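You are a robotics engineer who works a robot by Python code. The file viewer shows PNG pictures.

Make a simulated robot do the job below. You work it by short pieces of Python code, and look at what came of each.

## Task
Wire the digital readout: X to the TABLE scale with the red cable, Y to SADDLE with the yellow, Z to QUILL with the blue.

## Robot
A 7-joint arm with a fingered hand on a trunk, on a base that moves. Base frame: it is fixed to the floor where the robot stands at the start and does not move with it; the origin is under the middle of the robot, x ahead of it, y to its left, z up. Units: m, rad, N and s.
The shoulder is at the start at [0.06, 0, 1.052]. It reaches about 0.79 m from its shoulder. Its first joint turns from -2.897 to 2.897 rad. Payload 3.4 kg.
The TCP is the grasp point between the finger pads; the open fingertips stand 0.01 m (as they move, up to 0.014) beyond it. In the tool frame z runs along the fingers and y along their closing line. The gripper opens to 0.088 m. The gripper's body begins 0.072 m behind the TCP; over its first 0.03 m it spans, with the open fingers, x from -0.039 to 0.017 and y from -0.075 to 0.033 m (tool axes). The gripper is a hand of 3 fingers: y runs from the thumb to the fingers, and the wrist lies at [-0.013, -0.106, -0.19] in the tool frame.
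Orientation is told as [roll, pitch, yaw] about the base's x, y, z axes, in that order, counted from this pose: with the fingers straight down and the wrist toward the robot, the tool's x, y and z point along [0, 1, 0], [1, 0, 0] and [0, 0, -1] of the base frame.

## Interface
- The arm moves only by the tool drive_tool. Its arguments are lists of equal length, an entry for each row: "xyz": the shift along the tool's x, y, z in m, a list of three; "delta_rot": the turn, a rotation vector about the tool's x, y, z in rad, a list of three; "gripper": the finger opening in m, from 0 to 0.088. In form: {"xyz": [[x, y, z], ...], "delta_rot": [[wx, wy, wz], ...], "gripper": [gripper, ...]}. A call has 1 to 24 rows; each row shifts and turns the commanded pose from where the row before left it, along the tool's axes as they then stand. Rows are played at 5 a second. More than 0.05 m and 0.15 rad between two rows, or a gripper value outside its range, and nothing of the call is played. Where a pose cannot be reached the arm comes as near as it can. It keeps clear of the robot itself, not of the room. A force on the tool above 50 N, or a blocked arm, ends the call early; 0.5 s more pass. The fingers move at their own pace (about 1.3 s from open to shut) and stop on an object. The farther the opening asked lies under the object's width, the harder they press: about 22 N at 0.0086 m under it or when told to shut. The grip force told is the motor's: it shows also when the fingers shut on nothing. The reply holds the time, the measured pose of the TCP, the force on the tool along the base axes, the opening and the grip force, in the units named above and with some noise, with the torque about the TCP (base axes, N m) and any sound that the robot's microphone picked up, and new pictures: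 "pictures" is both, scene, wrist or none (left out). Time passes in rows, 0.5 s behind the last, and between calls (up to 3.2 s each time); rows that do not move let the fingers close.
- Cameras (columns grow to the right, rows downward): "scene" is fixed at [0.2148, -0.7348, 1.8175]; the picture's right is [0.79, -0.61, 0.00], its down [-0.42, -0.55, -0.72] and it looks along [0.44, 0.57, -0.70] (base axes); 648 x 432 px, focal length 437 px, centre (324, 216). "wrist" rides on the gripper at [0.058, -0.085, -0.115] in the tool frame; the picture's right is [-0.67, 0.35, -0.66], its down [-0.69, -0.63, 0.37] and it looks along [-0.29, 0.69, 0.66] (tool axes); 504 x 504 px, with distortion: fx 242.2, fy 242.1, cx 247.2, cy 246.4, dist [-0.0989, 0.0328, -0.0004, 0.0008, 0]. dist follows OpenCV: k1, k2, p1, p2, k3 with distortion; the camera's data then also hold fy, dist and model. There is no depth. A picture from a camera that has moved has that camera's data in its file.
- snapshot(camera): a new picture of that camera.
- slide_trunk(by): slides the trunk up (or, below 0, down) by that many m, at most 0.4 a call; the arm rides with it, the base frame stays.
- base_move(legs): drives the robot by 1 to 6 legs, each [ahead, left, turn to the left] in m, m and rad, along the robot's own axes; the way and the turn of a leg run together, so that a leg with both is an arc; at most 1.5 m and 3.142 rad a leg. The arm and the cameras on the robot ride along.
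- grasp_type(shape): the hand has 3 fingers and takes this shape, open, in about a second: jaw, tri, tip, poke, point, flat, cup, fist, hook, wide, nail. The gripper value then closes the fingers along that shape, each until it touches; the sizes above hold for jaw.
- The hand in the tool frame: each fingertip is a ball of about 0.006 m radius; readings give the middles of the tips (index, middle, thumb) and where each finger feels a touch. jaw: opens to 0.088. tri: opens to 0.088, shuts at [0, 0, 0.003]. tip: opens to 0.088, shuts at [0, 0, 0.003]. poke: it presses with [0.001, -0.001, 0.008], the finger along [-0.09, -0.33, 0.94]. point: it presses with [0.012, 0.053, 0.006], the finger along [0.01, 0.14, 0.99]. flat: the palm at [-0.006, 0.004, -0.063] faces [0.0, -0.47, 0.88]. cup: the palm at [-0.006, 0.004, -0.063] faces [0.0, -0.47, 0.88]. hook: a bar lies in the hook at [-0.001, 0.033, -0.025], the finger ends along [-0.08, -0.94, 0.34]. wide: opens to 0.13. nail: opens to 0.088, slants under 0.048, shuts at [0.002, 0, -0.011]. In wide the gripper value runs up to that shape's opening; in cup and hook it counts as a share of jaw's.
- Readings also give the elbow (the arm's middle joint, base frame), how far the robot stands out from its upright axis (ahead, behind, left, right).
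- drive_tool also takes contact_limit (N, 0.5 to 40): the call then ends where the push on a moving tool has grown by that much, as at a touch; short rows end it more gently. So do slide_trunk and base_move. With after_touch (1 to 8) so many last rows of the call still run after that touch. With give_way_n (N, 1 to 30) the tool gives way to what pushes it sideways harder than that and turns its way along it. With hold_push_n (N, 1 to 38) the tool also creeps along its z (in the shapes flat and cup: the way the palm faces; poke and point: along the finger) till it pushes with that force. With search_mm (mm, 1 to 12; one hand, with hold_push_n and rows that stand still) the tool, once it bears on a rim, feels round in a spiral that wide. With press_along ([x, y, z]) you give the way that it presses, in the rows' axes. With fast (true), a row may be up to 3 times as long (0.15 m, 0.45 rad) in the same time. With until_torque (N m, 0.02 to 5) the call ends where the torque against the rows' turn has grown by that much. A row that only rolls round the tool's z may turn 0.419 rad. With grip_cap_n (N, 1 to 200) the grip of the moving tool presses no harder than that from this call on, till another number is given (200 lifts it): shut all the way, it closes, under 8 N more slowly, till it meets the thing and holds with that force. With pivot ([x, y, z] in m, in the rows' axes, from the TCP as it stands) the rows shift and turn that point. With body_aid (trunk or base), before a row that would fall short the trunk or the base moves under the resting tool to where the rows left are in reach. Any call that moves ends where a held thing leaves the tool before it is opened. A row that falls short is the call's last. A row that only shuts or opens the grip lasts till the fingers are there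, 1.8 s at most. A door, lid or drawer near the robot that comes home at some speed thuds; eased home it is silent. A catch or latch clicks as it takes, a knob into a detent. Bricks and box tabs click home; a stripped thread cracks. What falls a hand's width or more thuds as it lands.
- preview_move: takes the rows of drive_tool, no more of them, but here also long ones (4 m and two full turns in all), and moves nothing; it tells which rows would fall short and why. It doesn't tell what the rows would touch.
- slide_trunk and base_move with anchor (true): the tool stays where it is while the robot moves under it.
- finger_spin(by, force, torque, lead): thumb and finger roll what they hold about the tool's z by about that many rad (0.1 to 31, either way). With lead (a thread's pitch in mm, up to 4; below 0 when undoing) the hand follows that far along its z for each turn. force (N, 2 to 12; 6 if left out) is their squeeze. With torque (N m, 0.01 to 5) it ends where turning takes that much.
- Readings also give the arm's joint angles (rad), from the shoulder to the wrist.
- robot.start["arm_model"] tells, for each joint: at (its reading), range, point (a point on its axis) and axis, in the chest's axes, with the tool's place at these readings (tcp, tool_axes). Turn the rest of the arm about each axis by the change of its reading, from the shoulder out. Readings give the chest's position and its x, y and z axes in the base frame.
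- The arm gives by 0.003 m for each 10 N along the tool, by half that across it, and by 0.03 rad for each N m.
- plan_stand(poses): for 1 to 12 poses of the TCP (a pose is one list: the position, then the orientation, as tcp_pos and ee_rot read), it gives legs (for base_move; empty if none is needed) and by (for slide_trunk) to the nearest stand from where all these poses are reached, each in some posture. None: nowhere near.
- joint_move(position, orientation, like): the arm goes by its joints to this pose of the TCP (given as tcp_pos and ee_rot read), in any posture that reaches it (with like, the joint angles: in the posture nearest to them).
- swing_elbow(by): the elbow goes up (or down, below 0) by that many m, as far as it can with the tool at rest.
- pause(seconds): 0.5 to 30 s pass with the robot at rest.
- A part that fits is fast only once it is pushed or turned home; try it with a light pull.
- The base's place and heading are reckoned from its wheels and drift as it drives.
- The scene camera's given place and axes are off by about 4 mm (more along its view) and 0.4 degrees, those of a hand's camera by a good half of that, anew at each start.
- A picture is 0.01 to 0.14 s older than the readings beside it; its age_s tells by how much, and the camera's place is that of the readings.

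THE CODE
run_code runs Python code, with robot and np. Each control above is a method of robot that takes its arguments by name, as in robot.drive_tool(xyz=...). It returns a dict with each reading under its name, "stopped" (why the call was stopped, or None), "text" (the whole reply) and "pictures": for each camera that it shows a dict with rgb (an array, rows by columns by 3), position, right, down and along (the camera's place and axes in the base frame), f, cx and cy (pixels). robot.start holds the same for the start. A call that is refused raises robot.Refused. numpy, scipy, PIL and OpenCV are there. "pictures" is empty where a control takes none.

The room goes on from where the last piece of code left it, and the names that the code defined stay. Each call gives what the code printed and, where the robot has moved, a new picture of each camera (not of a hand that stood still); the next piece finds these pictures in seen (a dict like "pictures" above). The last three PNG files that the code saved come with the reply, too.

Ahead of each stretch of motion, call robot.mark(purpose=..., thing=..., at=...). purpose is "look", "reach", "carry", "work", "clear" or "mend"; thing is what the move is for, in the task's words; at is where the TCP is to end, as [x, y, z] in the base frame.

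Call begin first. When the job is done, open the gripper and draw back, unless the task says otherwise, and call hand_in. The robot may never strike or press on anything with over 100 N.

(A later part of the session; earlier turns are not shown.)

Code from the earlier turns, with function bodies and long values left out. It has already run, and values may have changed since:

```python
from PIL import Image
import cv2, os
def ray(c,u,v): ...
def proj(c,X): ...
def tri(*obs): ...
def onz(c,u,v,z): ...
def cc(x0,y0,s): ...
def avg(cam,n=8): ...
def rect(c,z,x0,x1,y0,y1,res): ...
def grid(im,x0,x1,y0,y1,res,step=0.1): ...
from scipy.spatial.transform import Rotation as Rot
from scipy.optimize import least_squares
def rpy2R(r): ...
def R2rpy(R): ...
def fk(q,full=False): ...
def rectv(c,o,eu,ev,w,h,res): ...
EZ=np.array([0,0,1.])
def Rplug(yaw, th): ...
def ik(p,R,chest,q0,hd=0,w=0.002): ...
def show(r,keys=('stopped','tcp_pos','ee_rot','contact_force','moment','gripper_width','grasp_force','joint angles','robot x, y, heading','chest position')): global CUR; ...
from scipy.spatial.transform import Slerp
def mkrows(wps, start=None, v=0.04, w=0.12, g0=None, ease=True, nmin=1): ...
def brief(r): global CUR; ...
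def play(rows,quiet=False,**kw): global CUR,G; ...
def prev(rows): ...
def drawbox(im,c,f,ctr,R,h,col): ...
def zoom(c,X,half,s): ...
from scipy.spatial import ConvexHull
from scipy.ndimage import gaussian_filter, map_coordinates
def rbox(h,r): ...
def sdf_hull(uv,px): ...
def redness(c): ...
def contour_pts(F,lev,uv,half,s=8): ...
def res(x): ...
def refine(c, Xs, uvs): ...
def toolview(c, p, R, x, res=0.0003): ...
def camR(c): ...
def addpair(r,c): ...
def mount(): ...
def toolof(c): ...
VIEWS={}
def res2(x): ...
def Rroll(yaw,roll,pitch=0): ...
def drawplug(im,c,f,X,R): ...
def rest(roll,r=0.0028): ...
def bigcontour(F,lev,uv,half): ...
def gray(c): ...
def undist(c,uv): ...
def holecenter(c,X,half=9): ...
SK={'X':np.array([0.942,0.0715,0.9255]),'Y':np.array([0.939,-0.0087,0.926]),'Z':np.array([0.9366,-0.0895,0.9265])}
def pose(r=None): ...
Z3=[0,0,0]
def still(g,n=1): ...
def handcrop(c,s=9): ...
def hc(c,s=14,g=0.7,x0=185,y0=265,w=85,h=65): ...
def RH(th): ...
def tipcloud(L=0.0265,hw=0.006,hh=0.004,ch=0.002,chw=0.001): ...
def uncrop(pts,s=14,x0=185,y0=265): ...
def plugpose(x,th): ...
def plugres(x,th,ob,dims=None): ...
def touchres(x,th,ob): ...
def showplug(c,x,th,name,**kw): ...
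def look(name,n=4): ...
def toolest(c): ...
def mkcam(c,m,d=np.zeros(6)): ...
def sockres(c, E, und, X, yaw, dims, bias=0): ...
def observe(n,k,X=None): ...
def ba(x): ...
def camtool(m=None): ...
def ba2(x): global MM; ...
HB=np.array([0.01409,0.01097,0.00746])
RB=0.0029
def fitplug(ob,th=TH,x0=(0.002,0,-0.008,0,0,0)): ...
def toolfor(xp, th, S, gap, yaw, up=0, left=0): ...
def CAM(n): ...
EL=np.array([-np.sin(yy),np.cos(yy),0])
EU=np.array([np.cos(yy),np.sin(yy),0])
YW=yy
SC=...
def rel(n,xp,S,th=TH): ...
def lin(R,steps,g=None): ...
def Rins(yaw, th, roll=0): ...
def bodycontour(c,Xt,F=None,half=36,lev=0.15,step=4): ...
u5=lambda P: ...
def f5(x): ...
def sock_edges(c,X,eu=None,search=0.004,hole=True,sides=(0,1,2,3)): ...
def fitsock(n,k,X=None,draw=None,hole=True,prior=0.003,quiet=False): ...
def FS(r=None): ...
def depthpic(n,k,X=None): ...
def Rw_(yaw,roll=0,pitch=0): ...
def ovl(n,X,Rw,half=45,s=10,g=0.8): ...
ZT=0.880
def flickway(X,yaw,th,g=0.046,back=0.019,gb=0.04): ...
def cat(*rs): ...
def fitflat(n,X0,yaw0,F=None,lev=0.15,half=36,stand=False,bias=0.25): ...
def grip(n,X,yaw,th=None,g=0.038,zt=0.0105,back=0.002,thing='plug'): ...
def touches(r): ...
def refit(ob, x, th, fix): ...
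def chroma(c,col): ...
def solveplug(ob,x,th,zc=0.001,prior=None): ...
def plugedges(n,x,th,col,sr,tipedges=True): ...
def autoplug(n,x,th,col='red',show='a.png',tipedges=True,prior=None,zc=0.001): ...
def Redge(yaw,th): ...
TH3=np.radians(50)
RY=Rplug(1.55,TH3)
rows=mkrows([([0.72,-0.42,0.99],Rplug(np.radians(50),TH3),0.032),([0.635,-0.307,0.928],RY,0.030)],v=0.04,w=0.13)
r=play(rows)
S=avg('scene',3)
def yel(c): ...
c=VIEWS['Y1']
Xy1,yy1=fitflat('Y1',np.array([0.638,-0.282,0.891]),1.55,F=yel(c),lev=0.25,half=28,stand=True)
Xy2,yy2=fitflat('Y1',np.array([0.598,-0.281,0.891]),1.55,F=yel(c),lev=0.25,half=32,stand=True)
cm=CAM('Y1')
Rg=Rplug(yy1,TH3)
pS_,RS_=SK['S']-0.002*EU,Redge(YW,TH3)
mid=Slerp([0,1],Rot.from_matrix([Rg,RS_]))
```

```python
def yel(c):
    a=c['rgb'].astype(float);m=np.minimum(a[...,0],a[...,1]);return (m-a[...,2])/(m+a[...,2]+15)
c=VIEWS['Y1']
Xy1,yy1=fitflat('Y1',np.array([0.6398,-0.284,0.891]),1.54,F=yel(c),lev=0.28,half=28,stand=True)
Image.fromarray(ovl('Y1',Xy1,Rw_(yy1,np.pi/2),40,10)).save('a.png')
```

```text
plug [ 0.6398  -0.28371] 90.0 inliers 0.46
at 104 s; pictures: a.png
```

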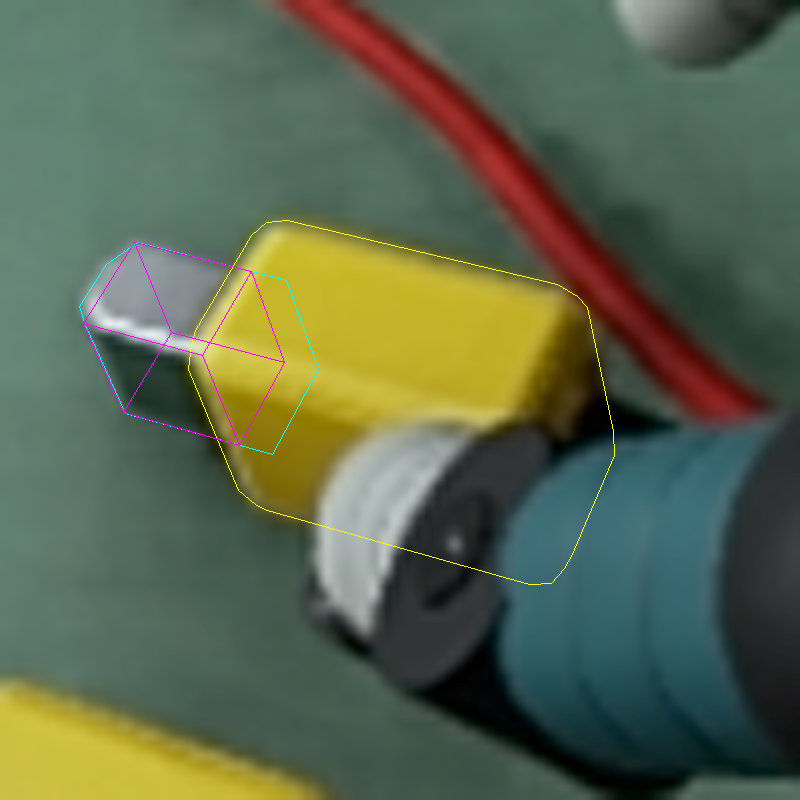

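```python
Rg=Rplug(np.radians(89.5),TH3);pg=np.array([0.6398+0.0025,-0.2837-0.002,ZT+0.0132])
robot.mark(purpose='reach',thing='yellow cable plug',at=pg.tolist())
play(mkrows([(pg+[0,-0.006,0.02],Rg,0.024),(pg+[0,0,0.008],Rg,0.024),(pg,Rg,0.024)],start=toolest(VIEWS['Y1']),v=0.007,ease=False),contact_limit=3.0)
r=play(dict(xyz=[(Rg.T@[-0.0012,0,0]).tolist(),Z3],delta_rot=[Z3]*2,gripper=[0.002]*2),grip_cap_n=12)
c=look('Y2');Image.fromarray(c['rgb'][220:440,110:330]).resize((1100,1100),Image.BICUBIC).save('a.png')
```

```text
time: 106.8
tcp_pos: [0.6434, -0.2859, 0.8942]
ee_rot: [0.872, 0.001, -0.006]
contact_force: [0.3, 0.8, -0.2]
moment: [0.01, -0.04, 0.04]
gripper_width: 0.0223
grasp_force: 0.1
fingertips: [[-0.0003, 0.0186, 0.0036], [-0.0075, -0.0029, -0.0399], [0.0009, -0.018, 0.0031]]
joint angles: [1.984, 1.1, 1.244, 2.227, 0.014, 0.59, -0.625]
joints allow a turn about the tool's z of: [3.84, -2.967]
time: 107.8
tcp_pos: [0.6424, -0.2867, 0.8934]
ee_rot: [0.873, 0.003, -0.005]
contact_force: [-0.3, -0.7, -0.3]
moment: [0.02, -0.04, -0.01]
gripper_width: 0.007
grasp_force: 11.6
fingertips: [[-0.0003, 0.0113, 0.0041], [-0.0082, -0.0032, -0.0423], [0.0006, -0.0104, 0.0035]]
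touch: [[0.0, 0.0098, 0.004], -, [-0.0009, -0.0062, 0.0033]]
joint angles: [1.988, 1.1, 1.244, 2.229, 0.014, 0.59, -0.627]
joints allow a turn about the tool's z of: [3.84, -2.967]
at 108 s; pictures: scene, wrist, a.png
```

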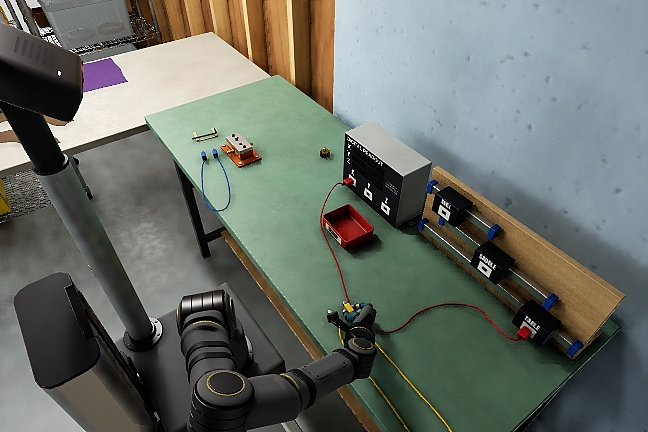

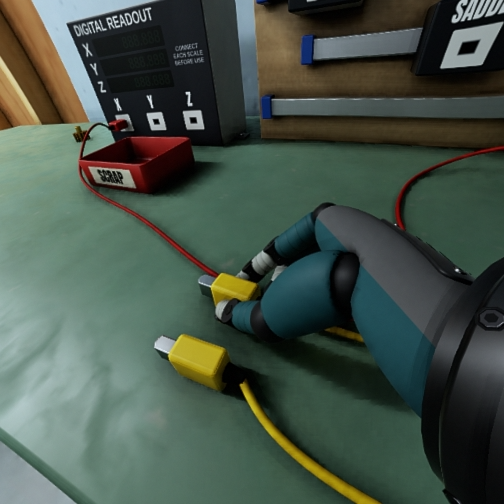

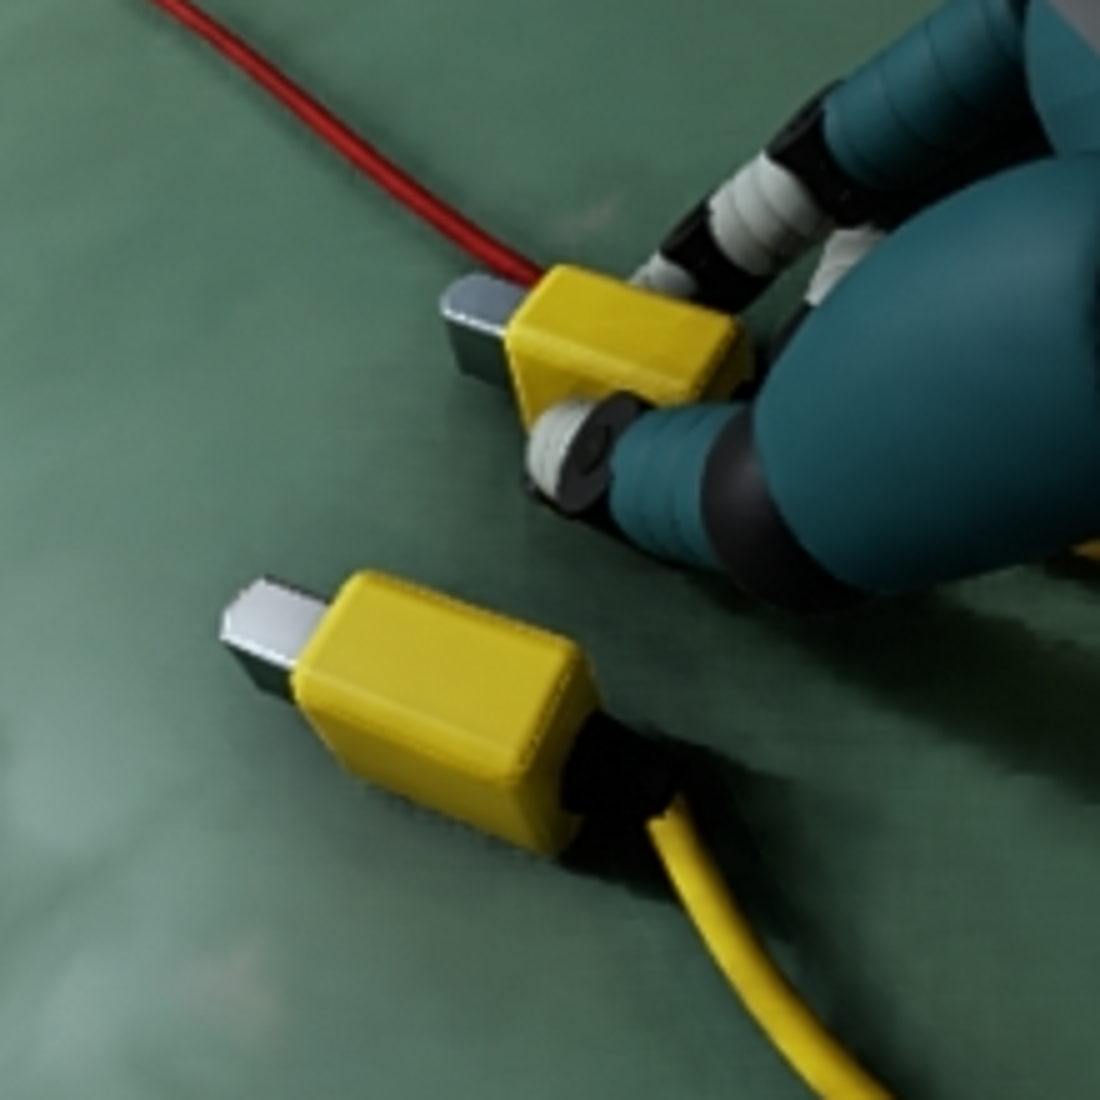

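```python
HBF=HB.copy();TIPF=tipcloud.__defaults__
def setmode(edge):
    global HB,EDGE
    EDGE=edge;HB=HBF[[0,2,1]] if edge else HBF.copy()
    tipcloud.__defaults__=(TIPF[0],TIPF[2],TIPF[1],0.002,0.002) if edge else TIPF
def tipcloud(L=0.0263,hw=0.0059,hh=0.0041,ch=0.002,chw=0.001):
    dz,dy=(0.001,0.002) if hh>hw else (0.002,0.001)
    return np.array([[x,sy*(hw-k*dy),sz*(hh-k*dz)] for x,k in((0.011,0),(L-0.002,0),(L,1)) for sy in(-1,1) for sz in(-1,1)])
def plugedges(n,x,th,col,sr,tipedges=True):
    c=VIEWS[n];ct=camtool();g=gray(c);Cn=chroma(c,col)
    def samp(I,P): return map_coordinates(I,[P[:,1],P[:,0]],order=1,mode='nearest')
    X,R=plugpose(x,th);d=np.linspace(-sr,sr,41)
    uv=proj(ct,rbox(HB,RB)@R.T+X);H=uv[ConvexHull(uv).vertices];ctr=H.mean(0);body=[]
    for i in range(len(H)):
        a,b=H[i],H[(i+1)%len(H)];L=np.linalg.norm(b-a);t=(b-a)/L;nn=np.array([t[1],-t[0]]);nn*=np.sign(nn@(a-ctr))
        for s_ in np.arange(min(L/2,1.0),L,2.0):
            q=a+t*s_
            if q[0]>ctr[0]-(22 if EDGE else 19) and q[1]>ctr[1]+(6 if EDGE else 5): continue
            if q[0]>ctr[0]+15 and q[1]>ctr[1]-2: continue
            P=q+np.outer(d,nn);v=samp(Cn,P);hi,lo=np.median(v[:6]),np.median(v[-6:])
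            if hi-lo<15: continue
            cr=np.where((v[:-1]>=(hi+lo)/2)&(v[1:]<(hi+lo)/2))[0]
            if len(cr)!=1: continue
            j=cr[0];body.append(P[j]+(v[j]-(hi+lo)/2)/(v[j]-v[j+1])*(P[j+1]-P[j]))
    line=[];tip=[];tc=tipcloud();hw,hh=tc[:,1].max(),tc[:,2].max()
    for kind,y_,z_ in (('line',hw-.0003,hh-.0003),('tip',-hw,hh),('tip',hw,-hh)):
        e=proj(ct,np.array([[0.0232,y_,z_],[0.0185,y_,z_]])@R.T+X);t=(e[1]-e[0])/np.linalg.norm(e[1]-e[0]);nn=np.array([-t[1],t[0]])
        for s_ in (0.15,0.85):
            q=e[0]+s_*(e[1]-e[0]);P=q+np.outer(d,nn);v=gaussian_filter(np.mean([samp(g,P+t*o) for o in(-1.5,-.75,0,.75,1.5)],0),2)
            if kind=='line':
                j=v.argmax()
                if 0<j<40 and v[j]-max(v[0],v[-1])>6: line.append(P[j])
            elif tipedges:
                gr=np.abs(np.gradient(v,d));j=gr.argmax()
                if 2<j<38 and gr[j]>7: tip.append(P[j])
    ob=dict(body=np.array(body),tip=np.array(tip).reshape(-1,2),touch=touches(c['r']))
    if line: ob['line']=np.array(line)
    return ob
def showplug(c,x,th,name,**kw):
    im,f=hc(c,**kw);ct=camtool();X,R=plugpose(x,th);tc=tipcloud()
    for pts,col in ((rbox(HB,RB),(255,255,255)),(tc,(0,255,255))):
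        uv=f(proj(ct,pts@R.T+X));cv2.polylines(im,[np.round(uv[ConvexHull(uv).vertices]).astype(np.int32)],True,col,1)
    drawbox(im,ct,f,X+R[:,0]*0.01925,R,np.array([.00525,tc[:,1].max(),tc[:,2].max()]),(255,0,255))
    if name: Image.fromarray(im).save(name)
    return im
RX=Rot.from_euler('x',-np.pi/2).as_matrix()
def toolfor(xp,th,S,gap,yaw,up=0,left=0):
    X,R=plugpose(xp,th)
    if EDGE: R=R@RX
    Rw=Rot.from_euler('z',yaw).as_matrix();Rt=Rw@R.T
    return S+Rw@np.array([-gap-0.0263,left,up])-Rt@X,Rt
def rel(n,xp,S,th):
    p,R=toolest(VIEWS[n]);X,Rp=plugpose(xp,th)
    if EDGE: Rp=Rp@RX
    Rs=np.c_[EU,EL,EZ];Rw=R@Rp;nose=p+R@X+Rw[:,0]*0.0263
    d=Rs.T@(nose-S);e=Rot.from_matrix(Rs.T@Rw).as_euler('ZYX')
    print('nose rel socket (fwd,left,up) mm',(d*1000).round(1),'yaw pitch roll',np.degrees(e).round(1));return d,e
setmode(True)
xy=autoplug('Y2',[0.002,-0.0015,-0.003,0,0,0],TH3,col='yellow',zc=0.0,show='b.png')
robot.mark(purpose='carry',thing='yellow cable plug to the SADDLE scale',at=(SK['S']-0.015*EU).tolist())
p,R=pose();pT,RT=toolfor(xy,TH3,SK['S'],0.02,YW);mid=Slerp([0,1],Rot.from_matrix([R,RT]))
r=play(mkrows([(p+[0.001,0,0.02],R),(p+[0.02,-0.02,0.065],mid(0.15).as_matrix())],v=0.02))
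c=look('Y3');S=avg('scene',3);Image.fromarray(S['rgb'][240:400,300:460]).resize((960,960),Image.BICUBIC).save('a.png')
```

```text
Y2 pos mm [ 1.9 -1.6 -2.5] ypr [-7.1 -0.7  3. ] bias -0.03 sd [0.3 0.4 0.5 1.3 1.7 1.1] n 41 4 2 tail [-0.2 -0.3 -2.5]
time: 109.3
tcp_pos: [0.6617, -0.3062, 0.9572]
ee_rot: [1.044, 0.18, -0.162]
contact_force: [-0.6, -0.3, 0.2]
moment: [-0.02, 0.02, -0.01]
gripper_width: 0.0067
grasp_force: 11.8
fingertips: [[-0.0003, 0.0113, 0.0041], [-0.0071, -0.0019, -0.0494], [-0.0017, -0.0096, 0.0027]]
touch: [[0.0006, 0.009, 0.0044], -, [-0.0011, -0.0059, 0.0031]]
joint angles: [2.005, 0.951, 1.34, 2.14, 0.197, 0.716, -0.34]
joints allow a turn about the tool's z of: [2.618, -2.443]
at 109 s; pictures: scene, wrist, b.png, a.png
```

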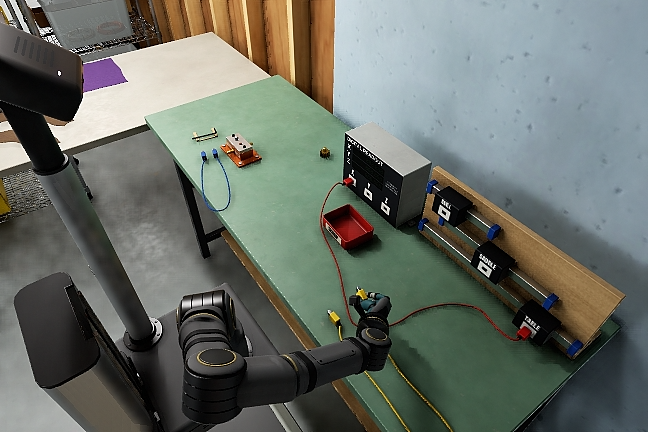

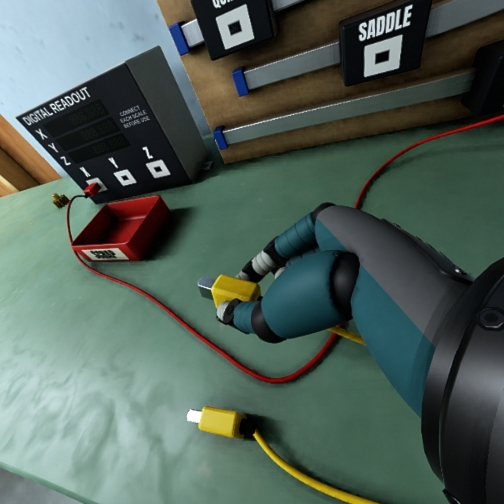

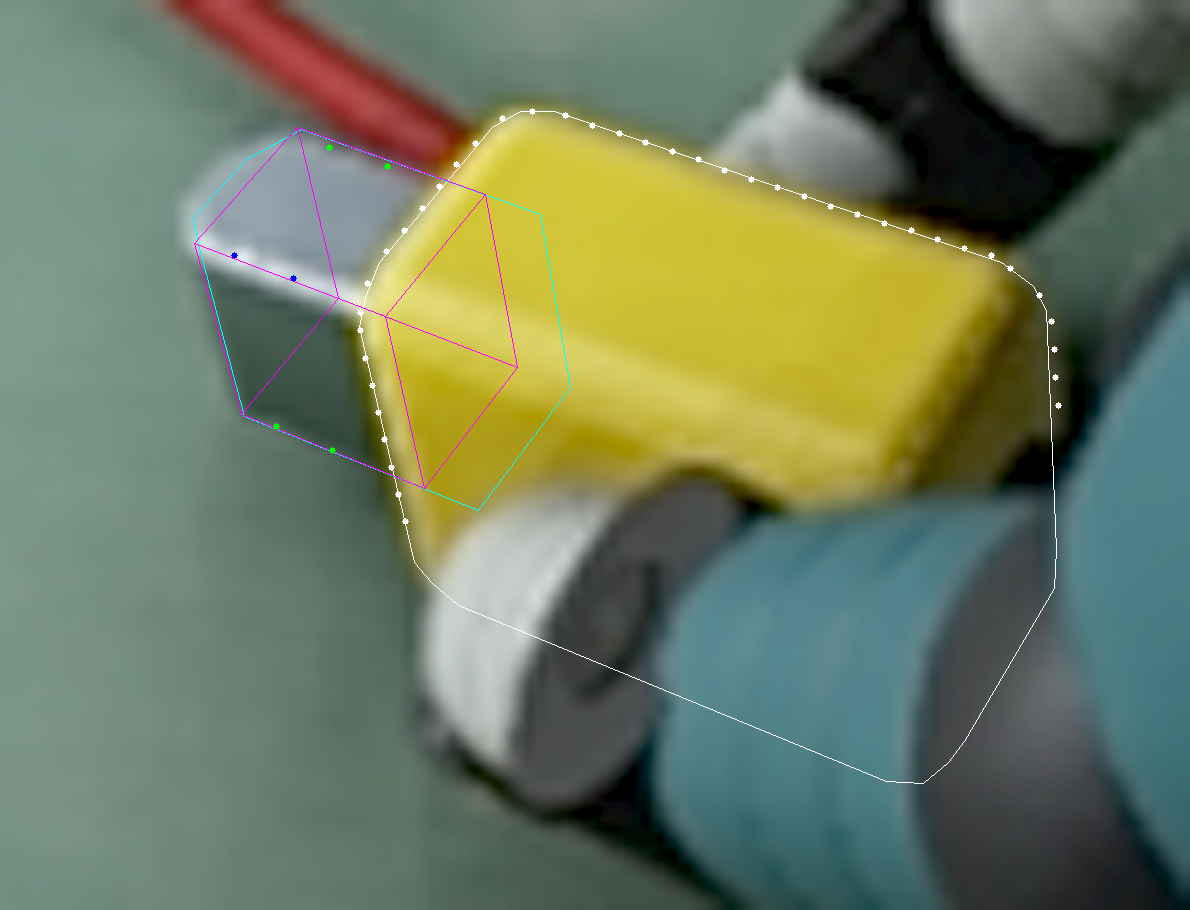

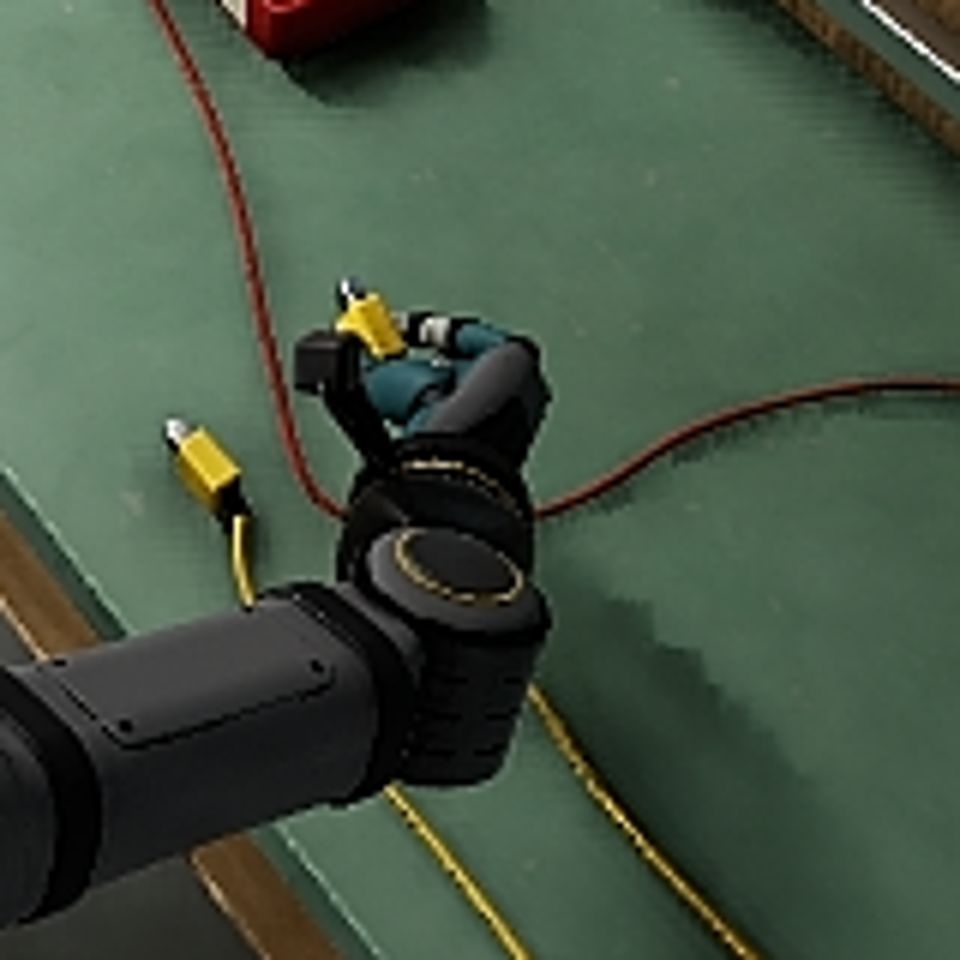

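```python
c=VIEWS['Y3']
Image.fromarray((255*(cv2.resize(c['rgb'][290:400,250:380],None,fx=9,fy=9,interpolation=cv2.INTER_CUBIC)/255.)**0.7).astype(np.uint8)).save('a.png')
Image.fromarray((255*(cv2.resize(S['rgb'][290:370,335:425],None,fx=12,fy=12,interpolation=cv2.INTER_CUBIC)/255.)**0.7).astype(np.uint8)).save('b.png')
cm=CAM('Y3');Sx={**SC,'rgb':S['rgb']}
# height of the red cable: match wrist-picture points to the red line in the scene picture
rm=redness(S)>0.15
for uv in ((225,352),(262,378),(290,376),(315,360),(333,338),(358,203),(372,178),(400,155)):
    best=[]
    for z in np.arange(0.878,0.97,0.001):
        X=onz(cm,*uv,z);u,v=proj(Sx,X)[0]
        if 0<u<647 and 0<v<431 and rm[int(round(v)),int(round(u))]: best.append(z)
    print(uv,onz(cm,*uv,0.882).round(3),np.round(best,3))
```

```text
(225, 352) [ 0.65  -0.27   0.882] []
(262, 378) [ 0.632 -0.305  0.882] [0.878 0.879 0.88  0.881 0.882 0.883 0.884 0.885 0.886 0.887 0.888 0.889 0.89 ]
(290, 376) [ 0.635 -0.326  0.882] []
(315, 360) [ 0.648 -0.345  0.882] []
(333, 338) [ 0.665 -0.359  0.882] []
(358, 203) [ 0.819 -0.398  0.882] [0.878 0.879 0.88  0.881 0.882 0.883 0.884 0.885]
(372, 178) [ 0.863 -0.421  0.882] []
(400, 155) [ 0.904 -0.463  0.882] [0.878 0.879 0.88  0.881 0.882 0.883 0.884 0.885 0.886 0.887 0.888 0.889 0.89  0.891 0.892 0.893 0.894 0.895 0.896 0.904 0.905 0.906 0.907 0.908
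 0.933 0.934 0.935 0.936 0.937 0.938 0.939 0.94  0.941 0.942 0.943 0.944 0.945 0.946 0.947 0.948 0.949]
at 109 s; pictures: a.png, b.png
```

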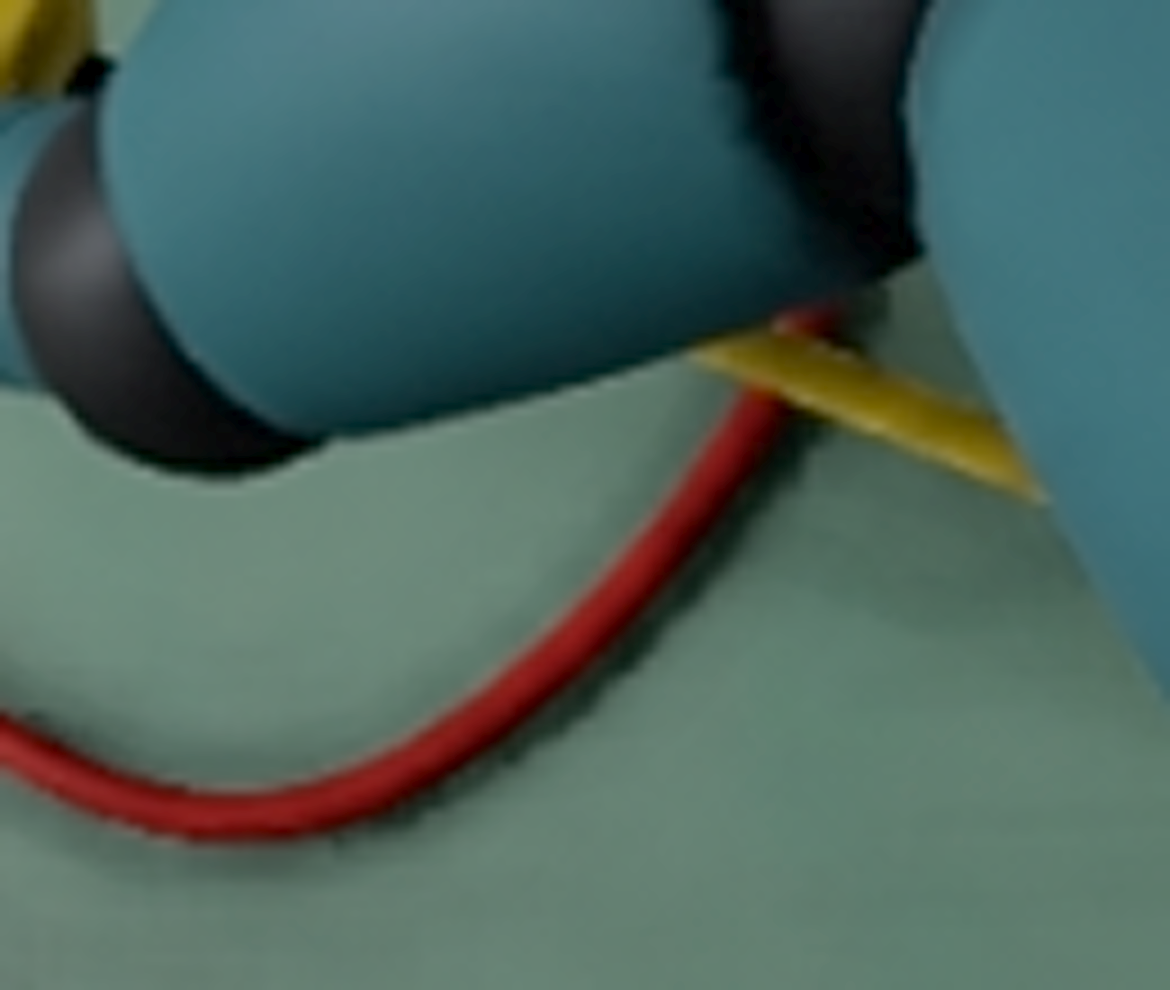

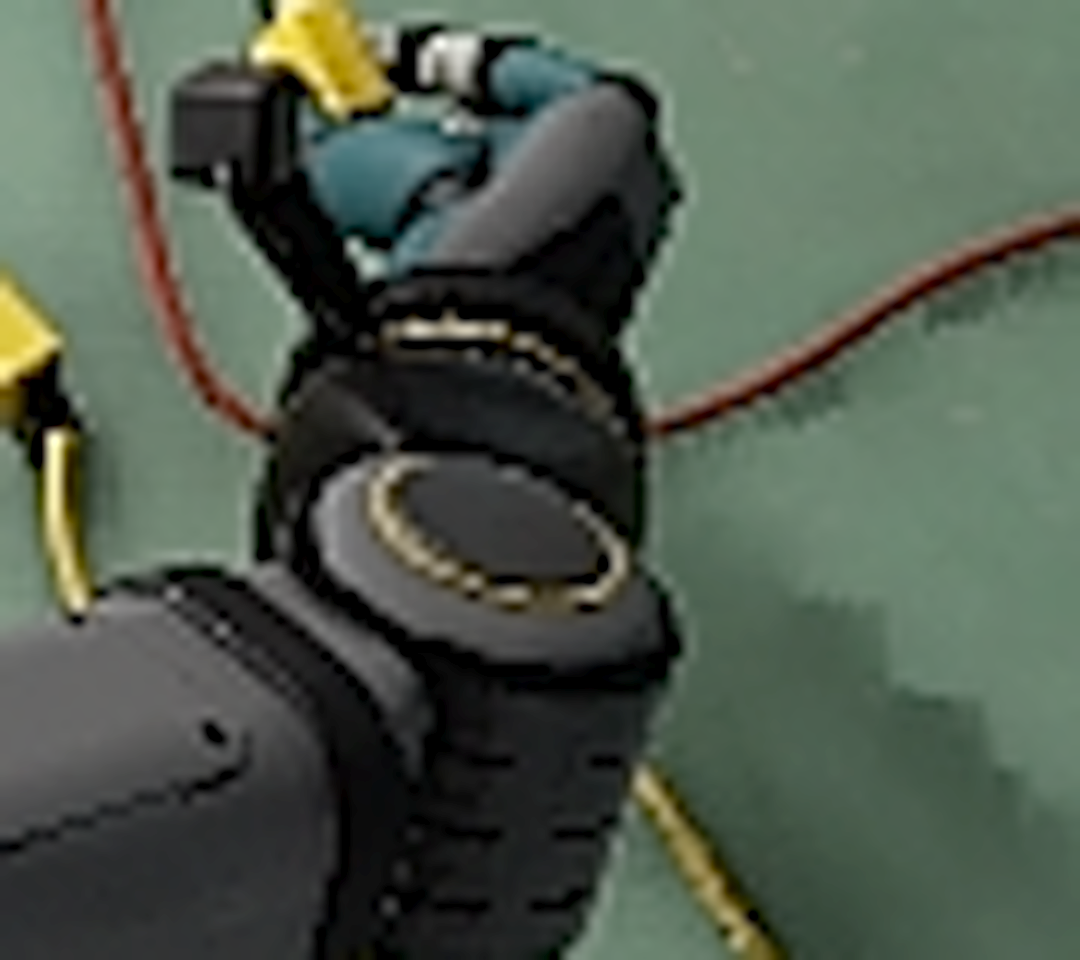

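```python
BIAS=0.0
def solveplug(ob,x,th,zc=0.001,prior=None):
    nb,nt=len(ob['body']),len(ob['tip']);nl=len(ob.get('line',[]));w=np.r_[np.full(nb,0.55),np.ones(nt),np.full(nl,0.7)]
    def f(y):
        rr=plugres(y[:6],th,ob);rr[:nb]+=y[6]/0.3;X,R=plugpose(y[:6],th);o=[]
        if len(ob['touch'])>=2:
            m=R.T@(np.mean(ob['touch'],0)-X);o=[m[1]/0.0006,(m[2]-zc)/0.0006]
        return np.r_[rr*w,o,(y[6]-BIAS)/0.15,[] if prior is None else (y[:6]-prior[0])/prior[1]]
    return least_squares(f,np.r_[x,BIAS],x_scale=[.001]*3+[.05]*3+[.3],loss='soft_l1')
xy=autoplug('Y3',xy,TH3,col='yellow',zc=0.0,show=None)
p,R=pose();pT,RT=toolfor(xy,TH3,SK['S'],0.015,YW);mid=Slerp([0,1],Rot.from_matrix([R,RT]))
rows=mkrows([([0.76,-0.385,0.99],mid(0.6).as_matrix()),(pT-0.04*EU,RT),(pT,RT)],v=0.035,w=0.125)
r=play(rows)
c=look('S1');XS=fitsock('S1','S',draw='b.png');xy=autoplug('S1',xy,TH3,col='yellow',zc=0.0);rel('S1',xy,XS,TH3)
```

```text
Y3 pos mm [ 1.3 -1.2 -2.5] ypr [-4.2 -0.7  0.1] bias -0.03 sd [0.3 0.4 0.5 1.2 1.7 1. ] n 40 2 2 tail [-0.4 -0.2 -0.2]
time: 113.1
tcp_pos: [0.888, -0.441, 0.9932]
ee_rot: [2.407, 1.497, -0.062]
contact_force: [0.7, 0.3, -1.3]
moment: [-0.03, 0.01, 0.01]
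gripper_width: 0.0068
grasp_force: 12.0
fingertips: [[-0.0003, 0.0113, 0.0041], [-0.0071, -0.0019, -0.0494], [0.0006, -0.0098, 0.003]]
touch: [[-0.0007, 0.0082, 0.0042], -, [0.0007, -0.0058, 0.0026]]
joint angles: [1.063, 1.002, 0.66, 1.077, 0.494, 1.0, 1.47]
joints allow a turn about the tool's z of: [0.349, -1.571]
S 80 [15 15 15 15  5  5  5  5] [ 0.93074 -0.44076  0.99484] sd [0.0002 0.0002 0.0001] med 0.29
S1 pos mm [ 1.1 -1.6 -2. ] ypr [-1.  -0.6 -5.5] bias -0.02 sd [0.3 0.4 0.5 1.3 1.7 1.4] n 42 4 1 tail [ 0.8 -0.3 -0.1]
nose rel socket (fwd,left,up) mm [-15.4   0.7  -1.1] yaw pitch roll [-0.2 -3.2 -5.6]
at 113 s; pictures: scene, wrist, b.png, a.png
```

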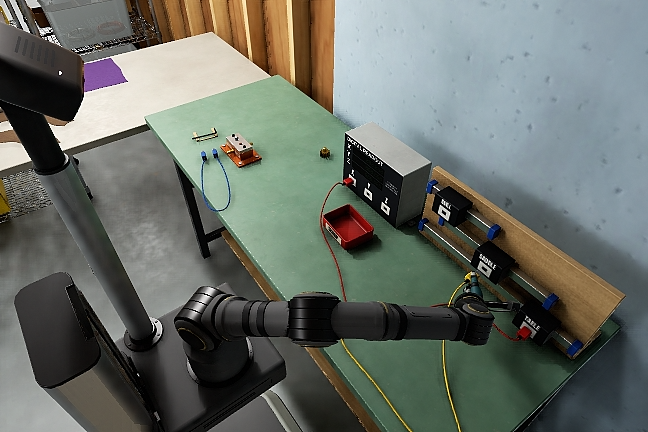

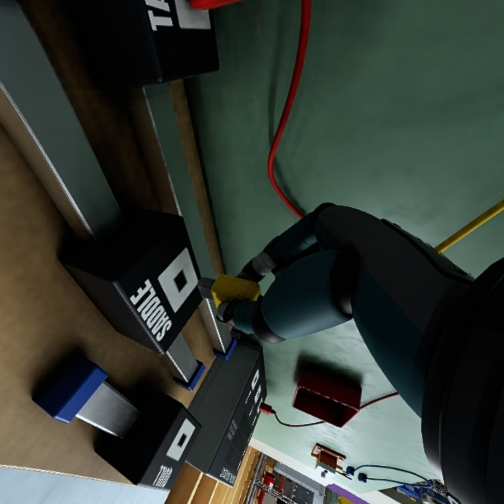

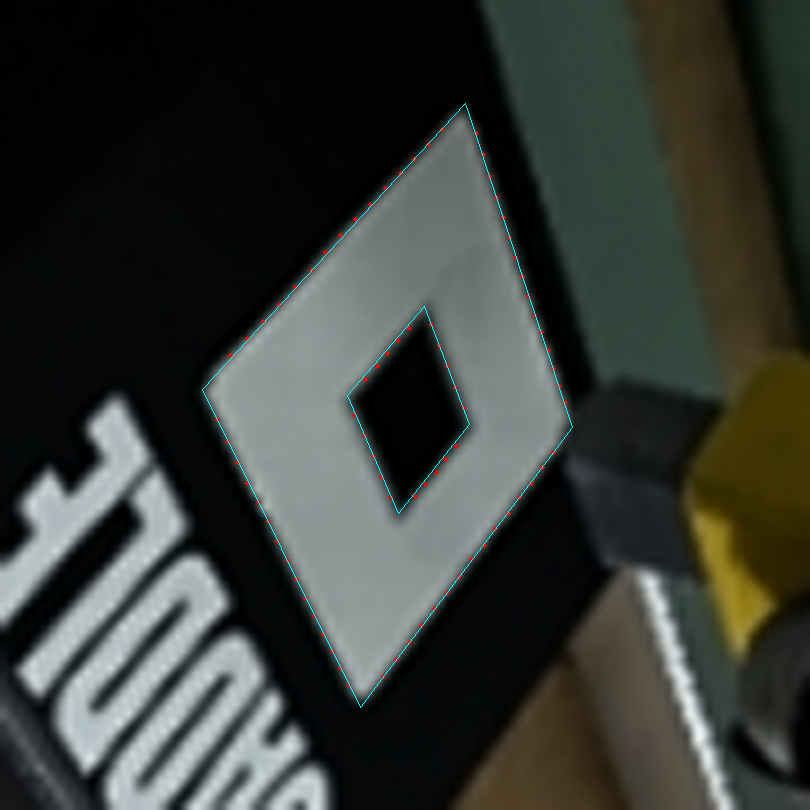

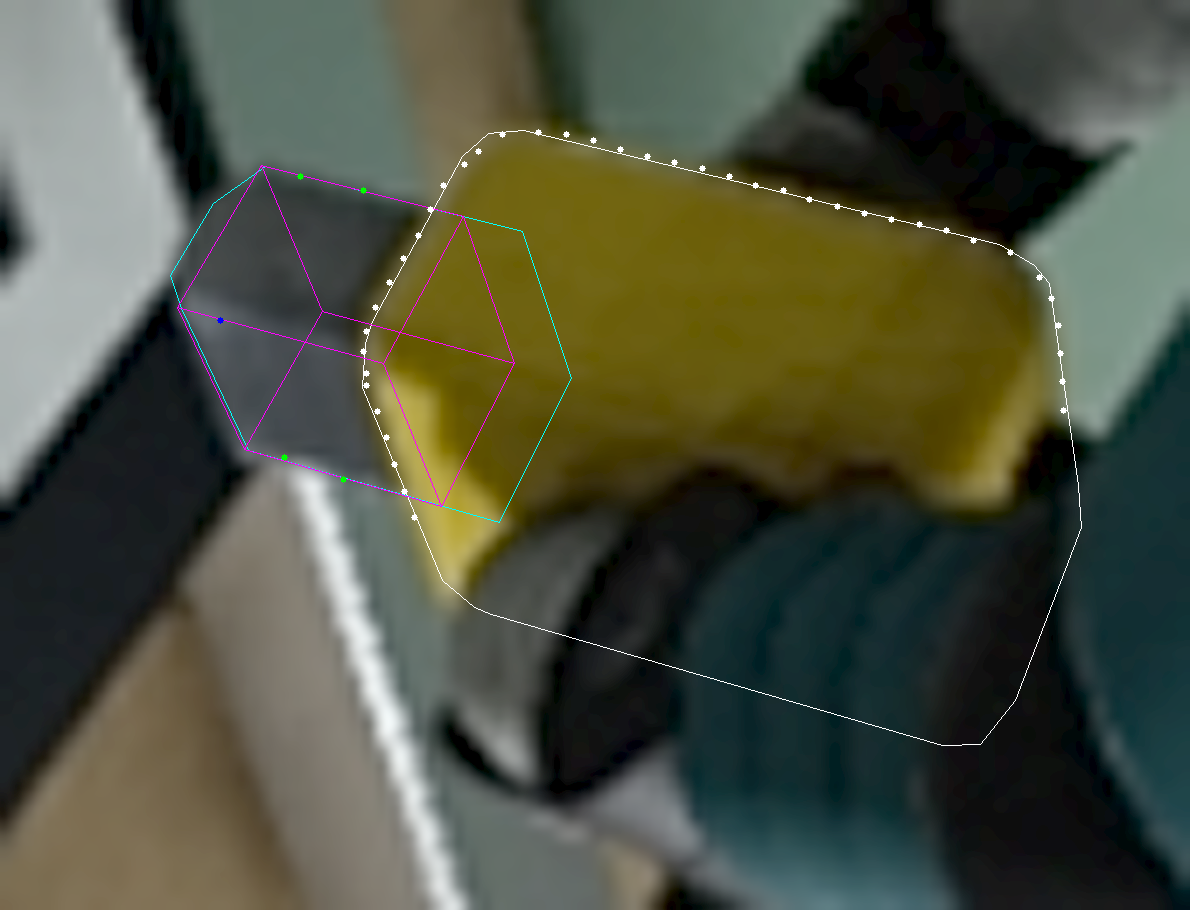

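```python
Image.fromarray(hc(c,g=0.45)[0]).save('b.png')
ob=plugedges('S1',xy,TH3,'yellow',2.5)
ob['line']=uncrop([(185,288),(355,338)]);ob['tip']=uncrop([(262,165),(340,185),(410,203),(172,265),(192,350),(230,448),(300,467),(370,486)])
s=solveplug(ob,xy,TH3,0.0);xy=s.x[:6];print(xy[:3]*1000,np.degrees(xy[3:]),s.x[6]);rel('S1',xy,XS,TH3);showplug(c,xy,TH3,'a.png',g=0.45)
```

```text
[ 1.40732 -1.52109 -2.30458] [-1.25747 -1.98822 -0.35001] 0.021932456782947807
nose rel socket (fwd,left,up) mm [-15.2   0.4  -1.1] yaw pitch roll [-1.5 -2.9 -0.4]
at 113 s; pictures: b.png, a.png
```

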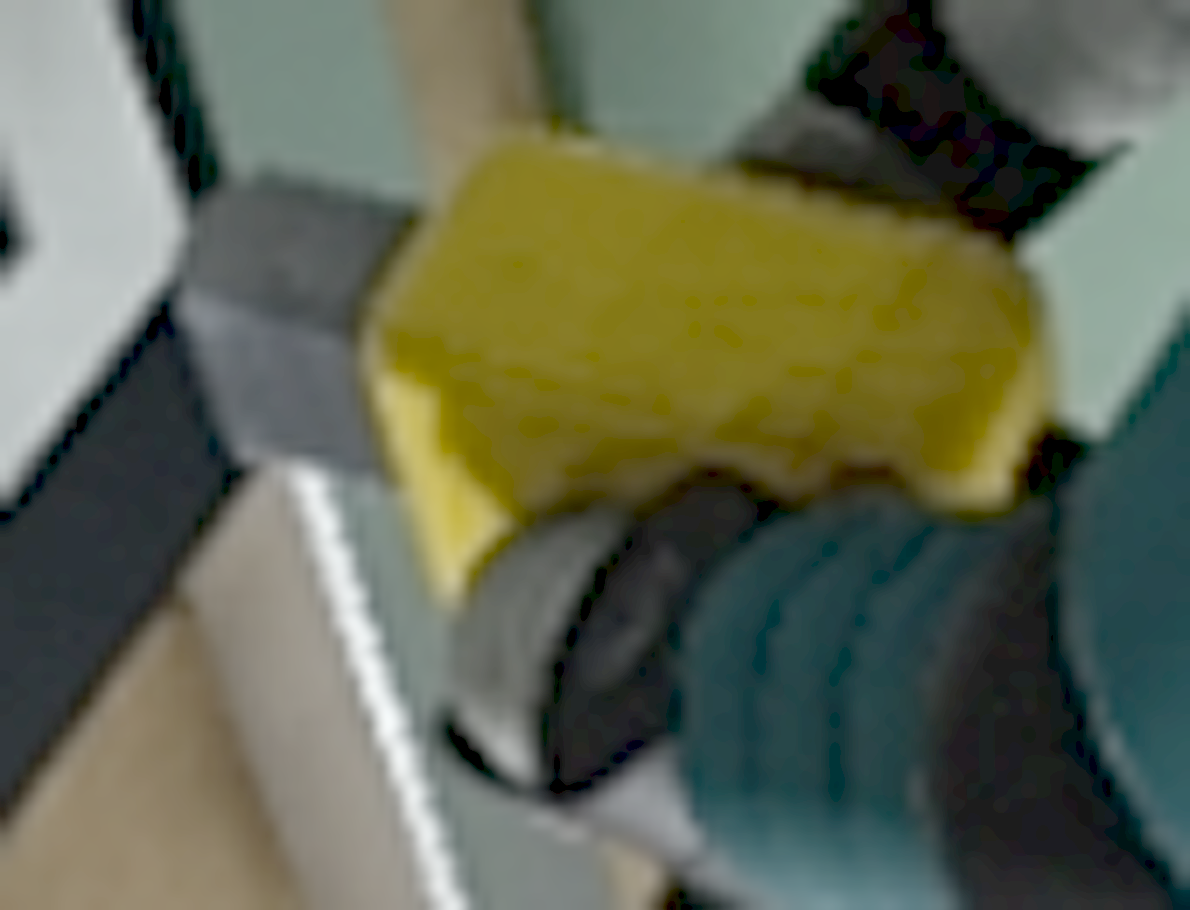

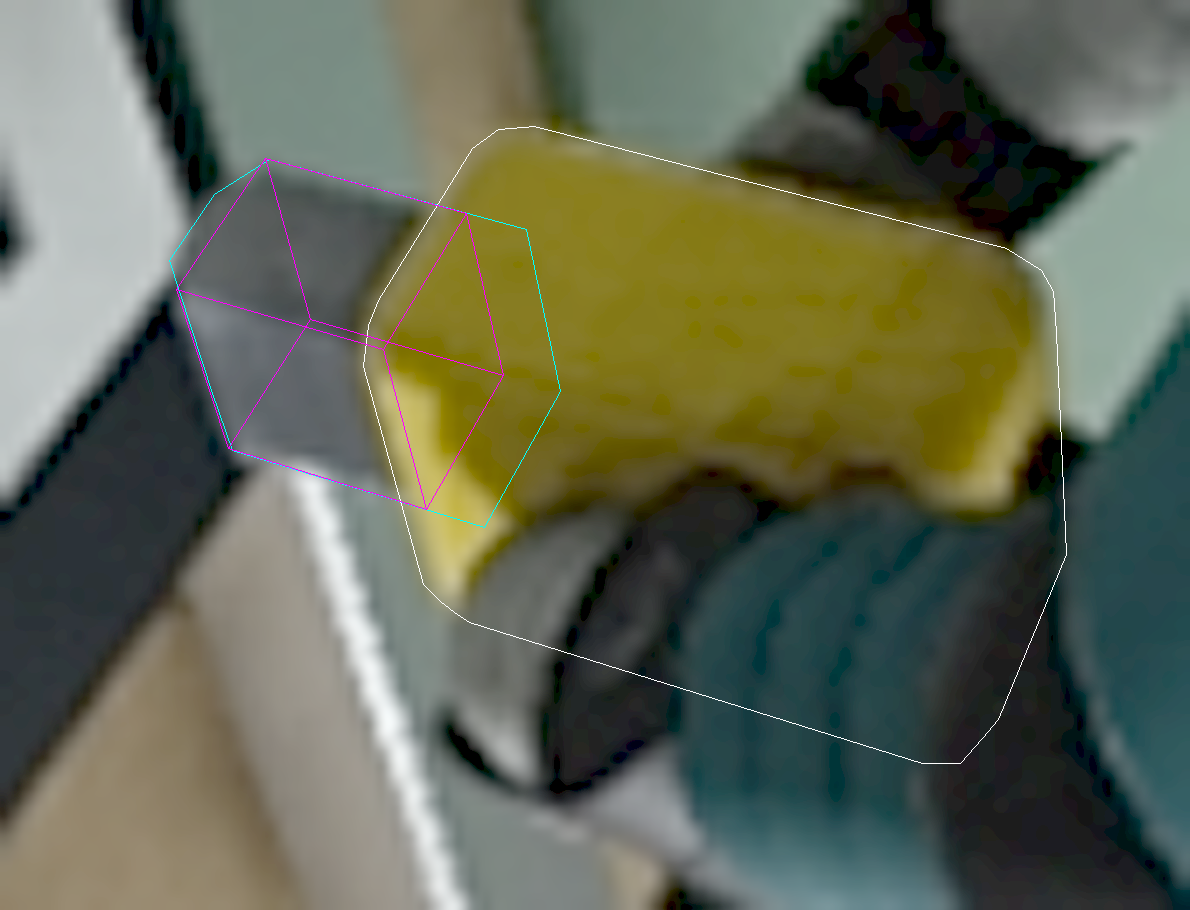

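```python
robot.mark(purpose='work',thing='yellow cable plug into the SADDLE socket',at=(XS-0.015*EU).tolist())
xy[5]=np.radians(-1.5)
pT,RT=toolfor(xy,TH3,XS,0.002,YW)
r=play(mkrows([(pT,RT)],start=toolest(VIEWS['S1']),v=0.007,w=0.04))
c=look('S2');XS=fitsock('S2','S',X=XS,hole=False,prior=0.001)
def autoplug2(n,x,th,col,zc,line=True,g=0.5,show='a.png'):
    x=np.array(x,float);c=VIEWS[n];pr=(x.copy(),np.r_[[.003]*3,0.1,0.03,0.03])
    for sr in (4,3,2.2):
        ob=plugedges(n,x,th,col,sr,sr<4)
        if not line: ob.pop('line',None)
        s=solveplug(ob,x,th,zc,pr);x=s.x[:6]
    print(n,'pos mm',(x[:3]*1000).round(1),'ypr',np.degrees(x[3:]).round(1),'bias',s.x[6].round(2),'n',len(ob['body']),len(ob['tip']),len(ob.get('line',[])))
    im=showplug(c,x,th,None,g=g);f_=hc(c)[1]
    for P,cl in ((ob['body'],(255,255,255)),(ob['tip'],(0,255,0)),(ob.get('line',[]),(0,0,255))):
        for q in P: cv2.circle(im,tuple(np.round(f_(q)).astype(int)),3,cl,-1)
    if show: Image.fromarray(im).save(show)
    return x
xy2=autoplug2('S2',xy,TH3,'yellow',0.0,line=False);rel('S2',xy2,XS,TH3)
```

```text
time: 114.3
tcp_pos: [0.9006, -0.4434, 0.9956]
ee_rot: [-3.019, 1.539, 0.818]
contact_force: [0.1, 0.5, 0.2]
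moment: [0.03, -0.02, 0.02]
gripper_width: 0.0068
grasp_force: 12.2
fingertips: [[-0.0003, 0.0113, 0.0041], [-0.0071, -0.0019, -0.0494], [0.0006, -0.0098, 0.003]]
touch: [[0.0006, 0.0089, 0.0043], -, [0.0001, -0.0059, 0.0029]]
joint angles: [0.965, 1.086, 0.613, 0.86, 0.452, 1.131, 1.574]
joints allow a turn about the tool's z of: [0.175, -1.745]
S 50 [15 10 15 10] [ 0.92973 -0.44065  0.99537] sd [0.0002 0.0003 0.0002] med 0.18
S2 pos mm [ 1.2 -1.5 -2.1] ypr [-1.7 -0.8 -1. ] bias 0.02 n 40 4 0
nose rel socket (fwd,left,up) mm [-2.1 -0.3 -0.8] yaw pitch roll [1.  0.5 0.4]
at 114 s; pictures: scene, wrist, a.png
```

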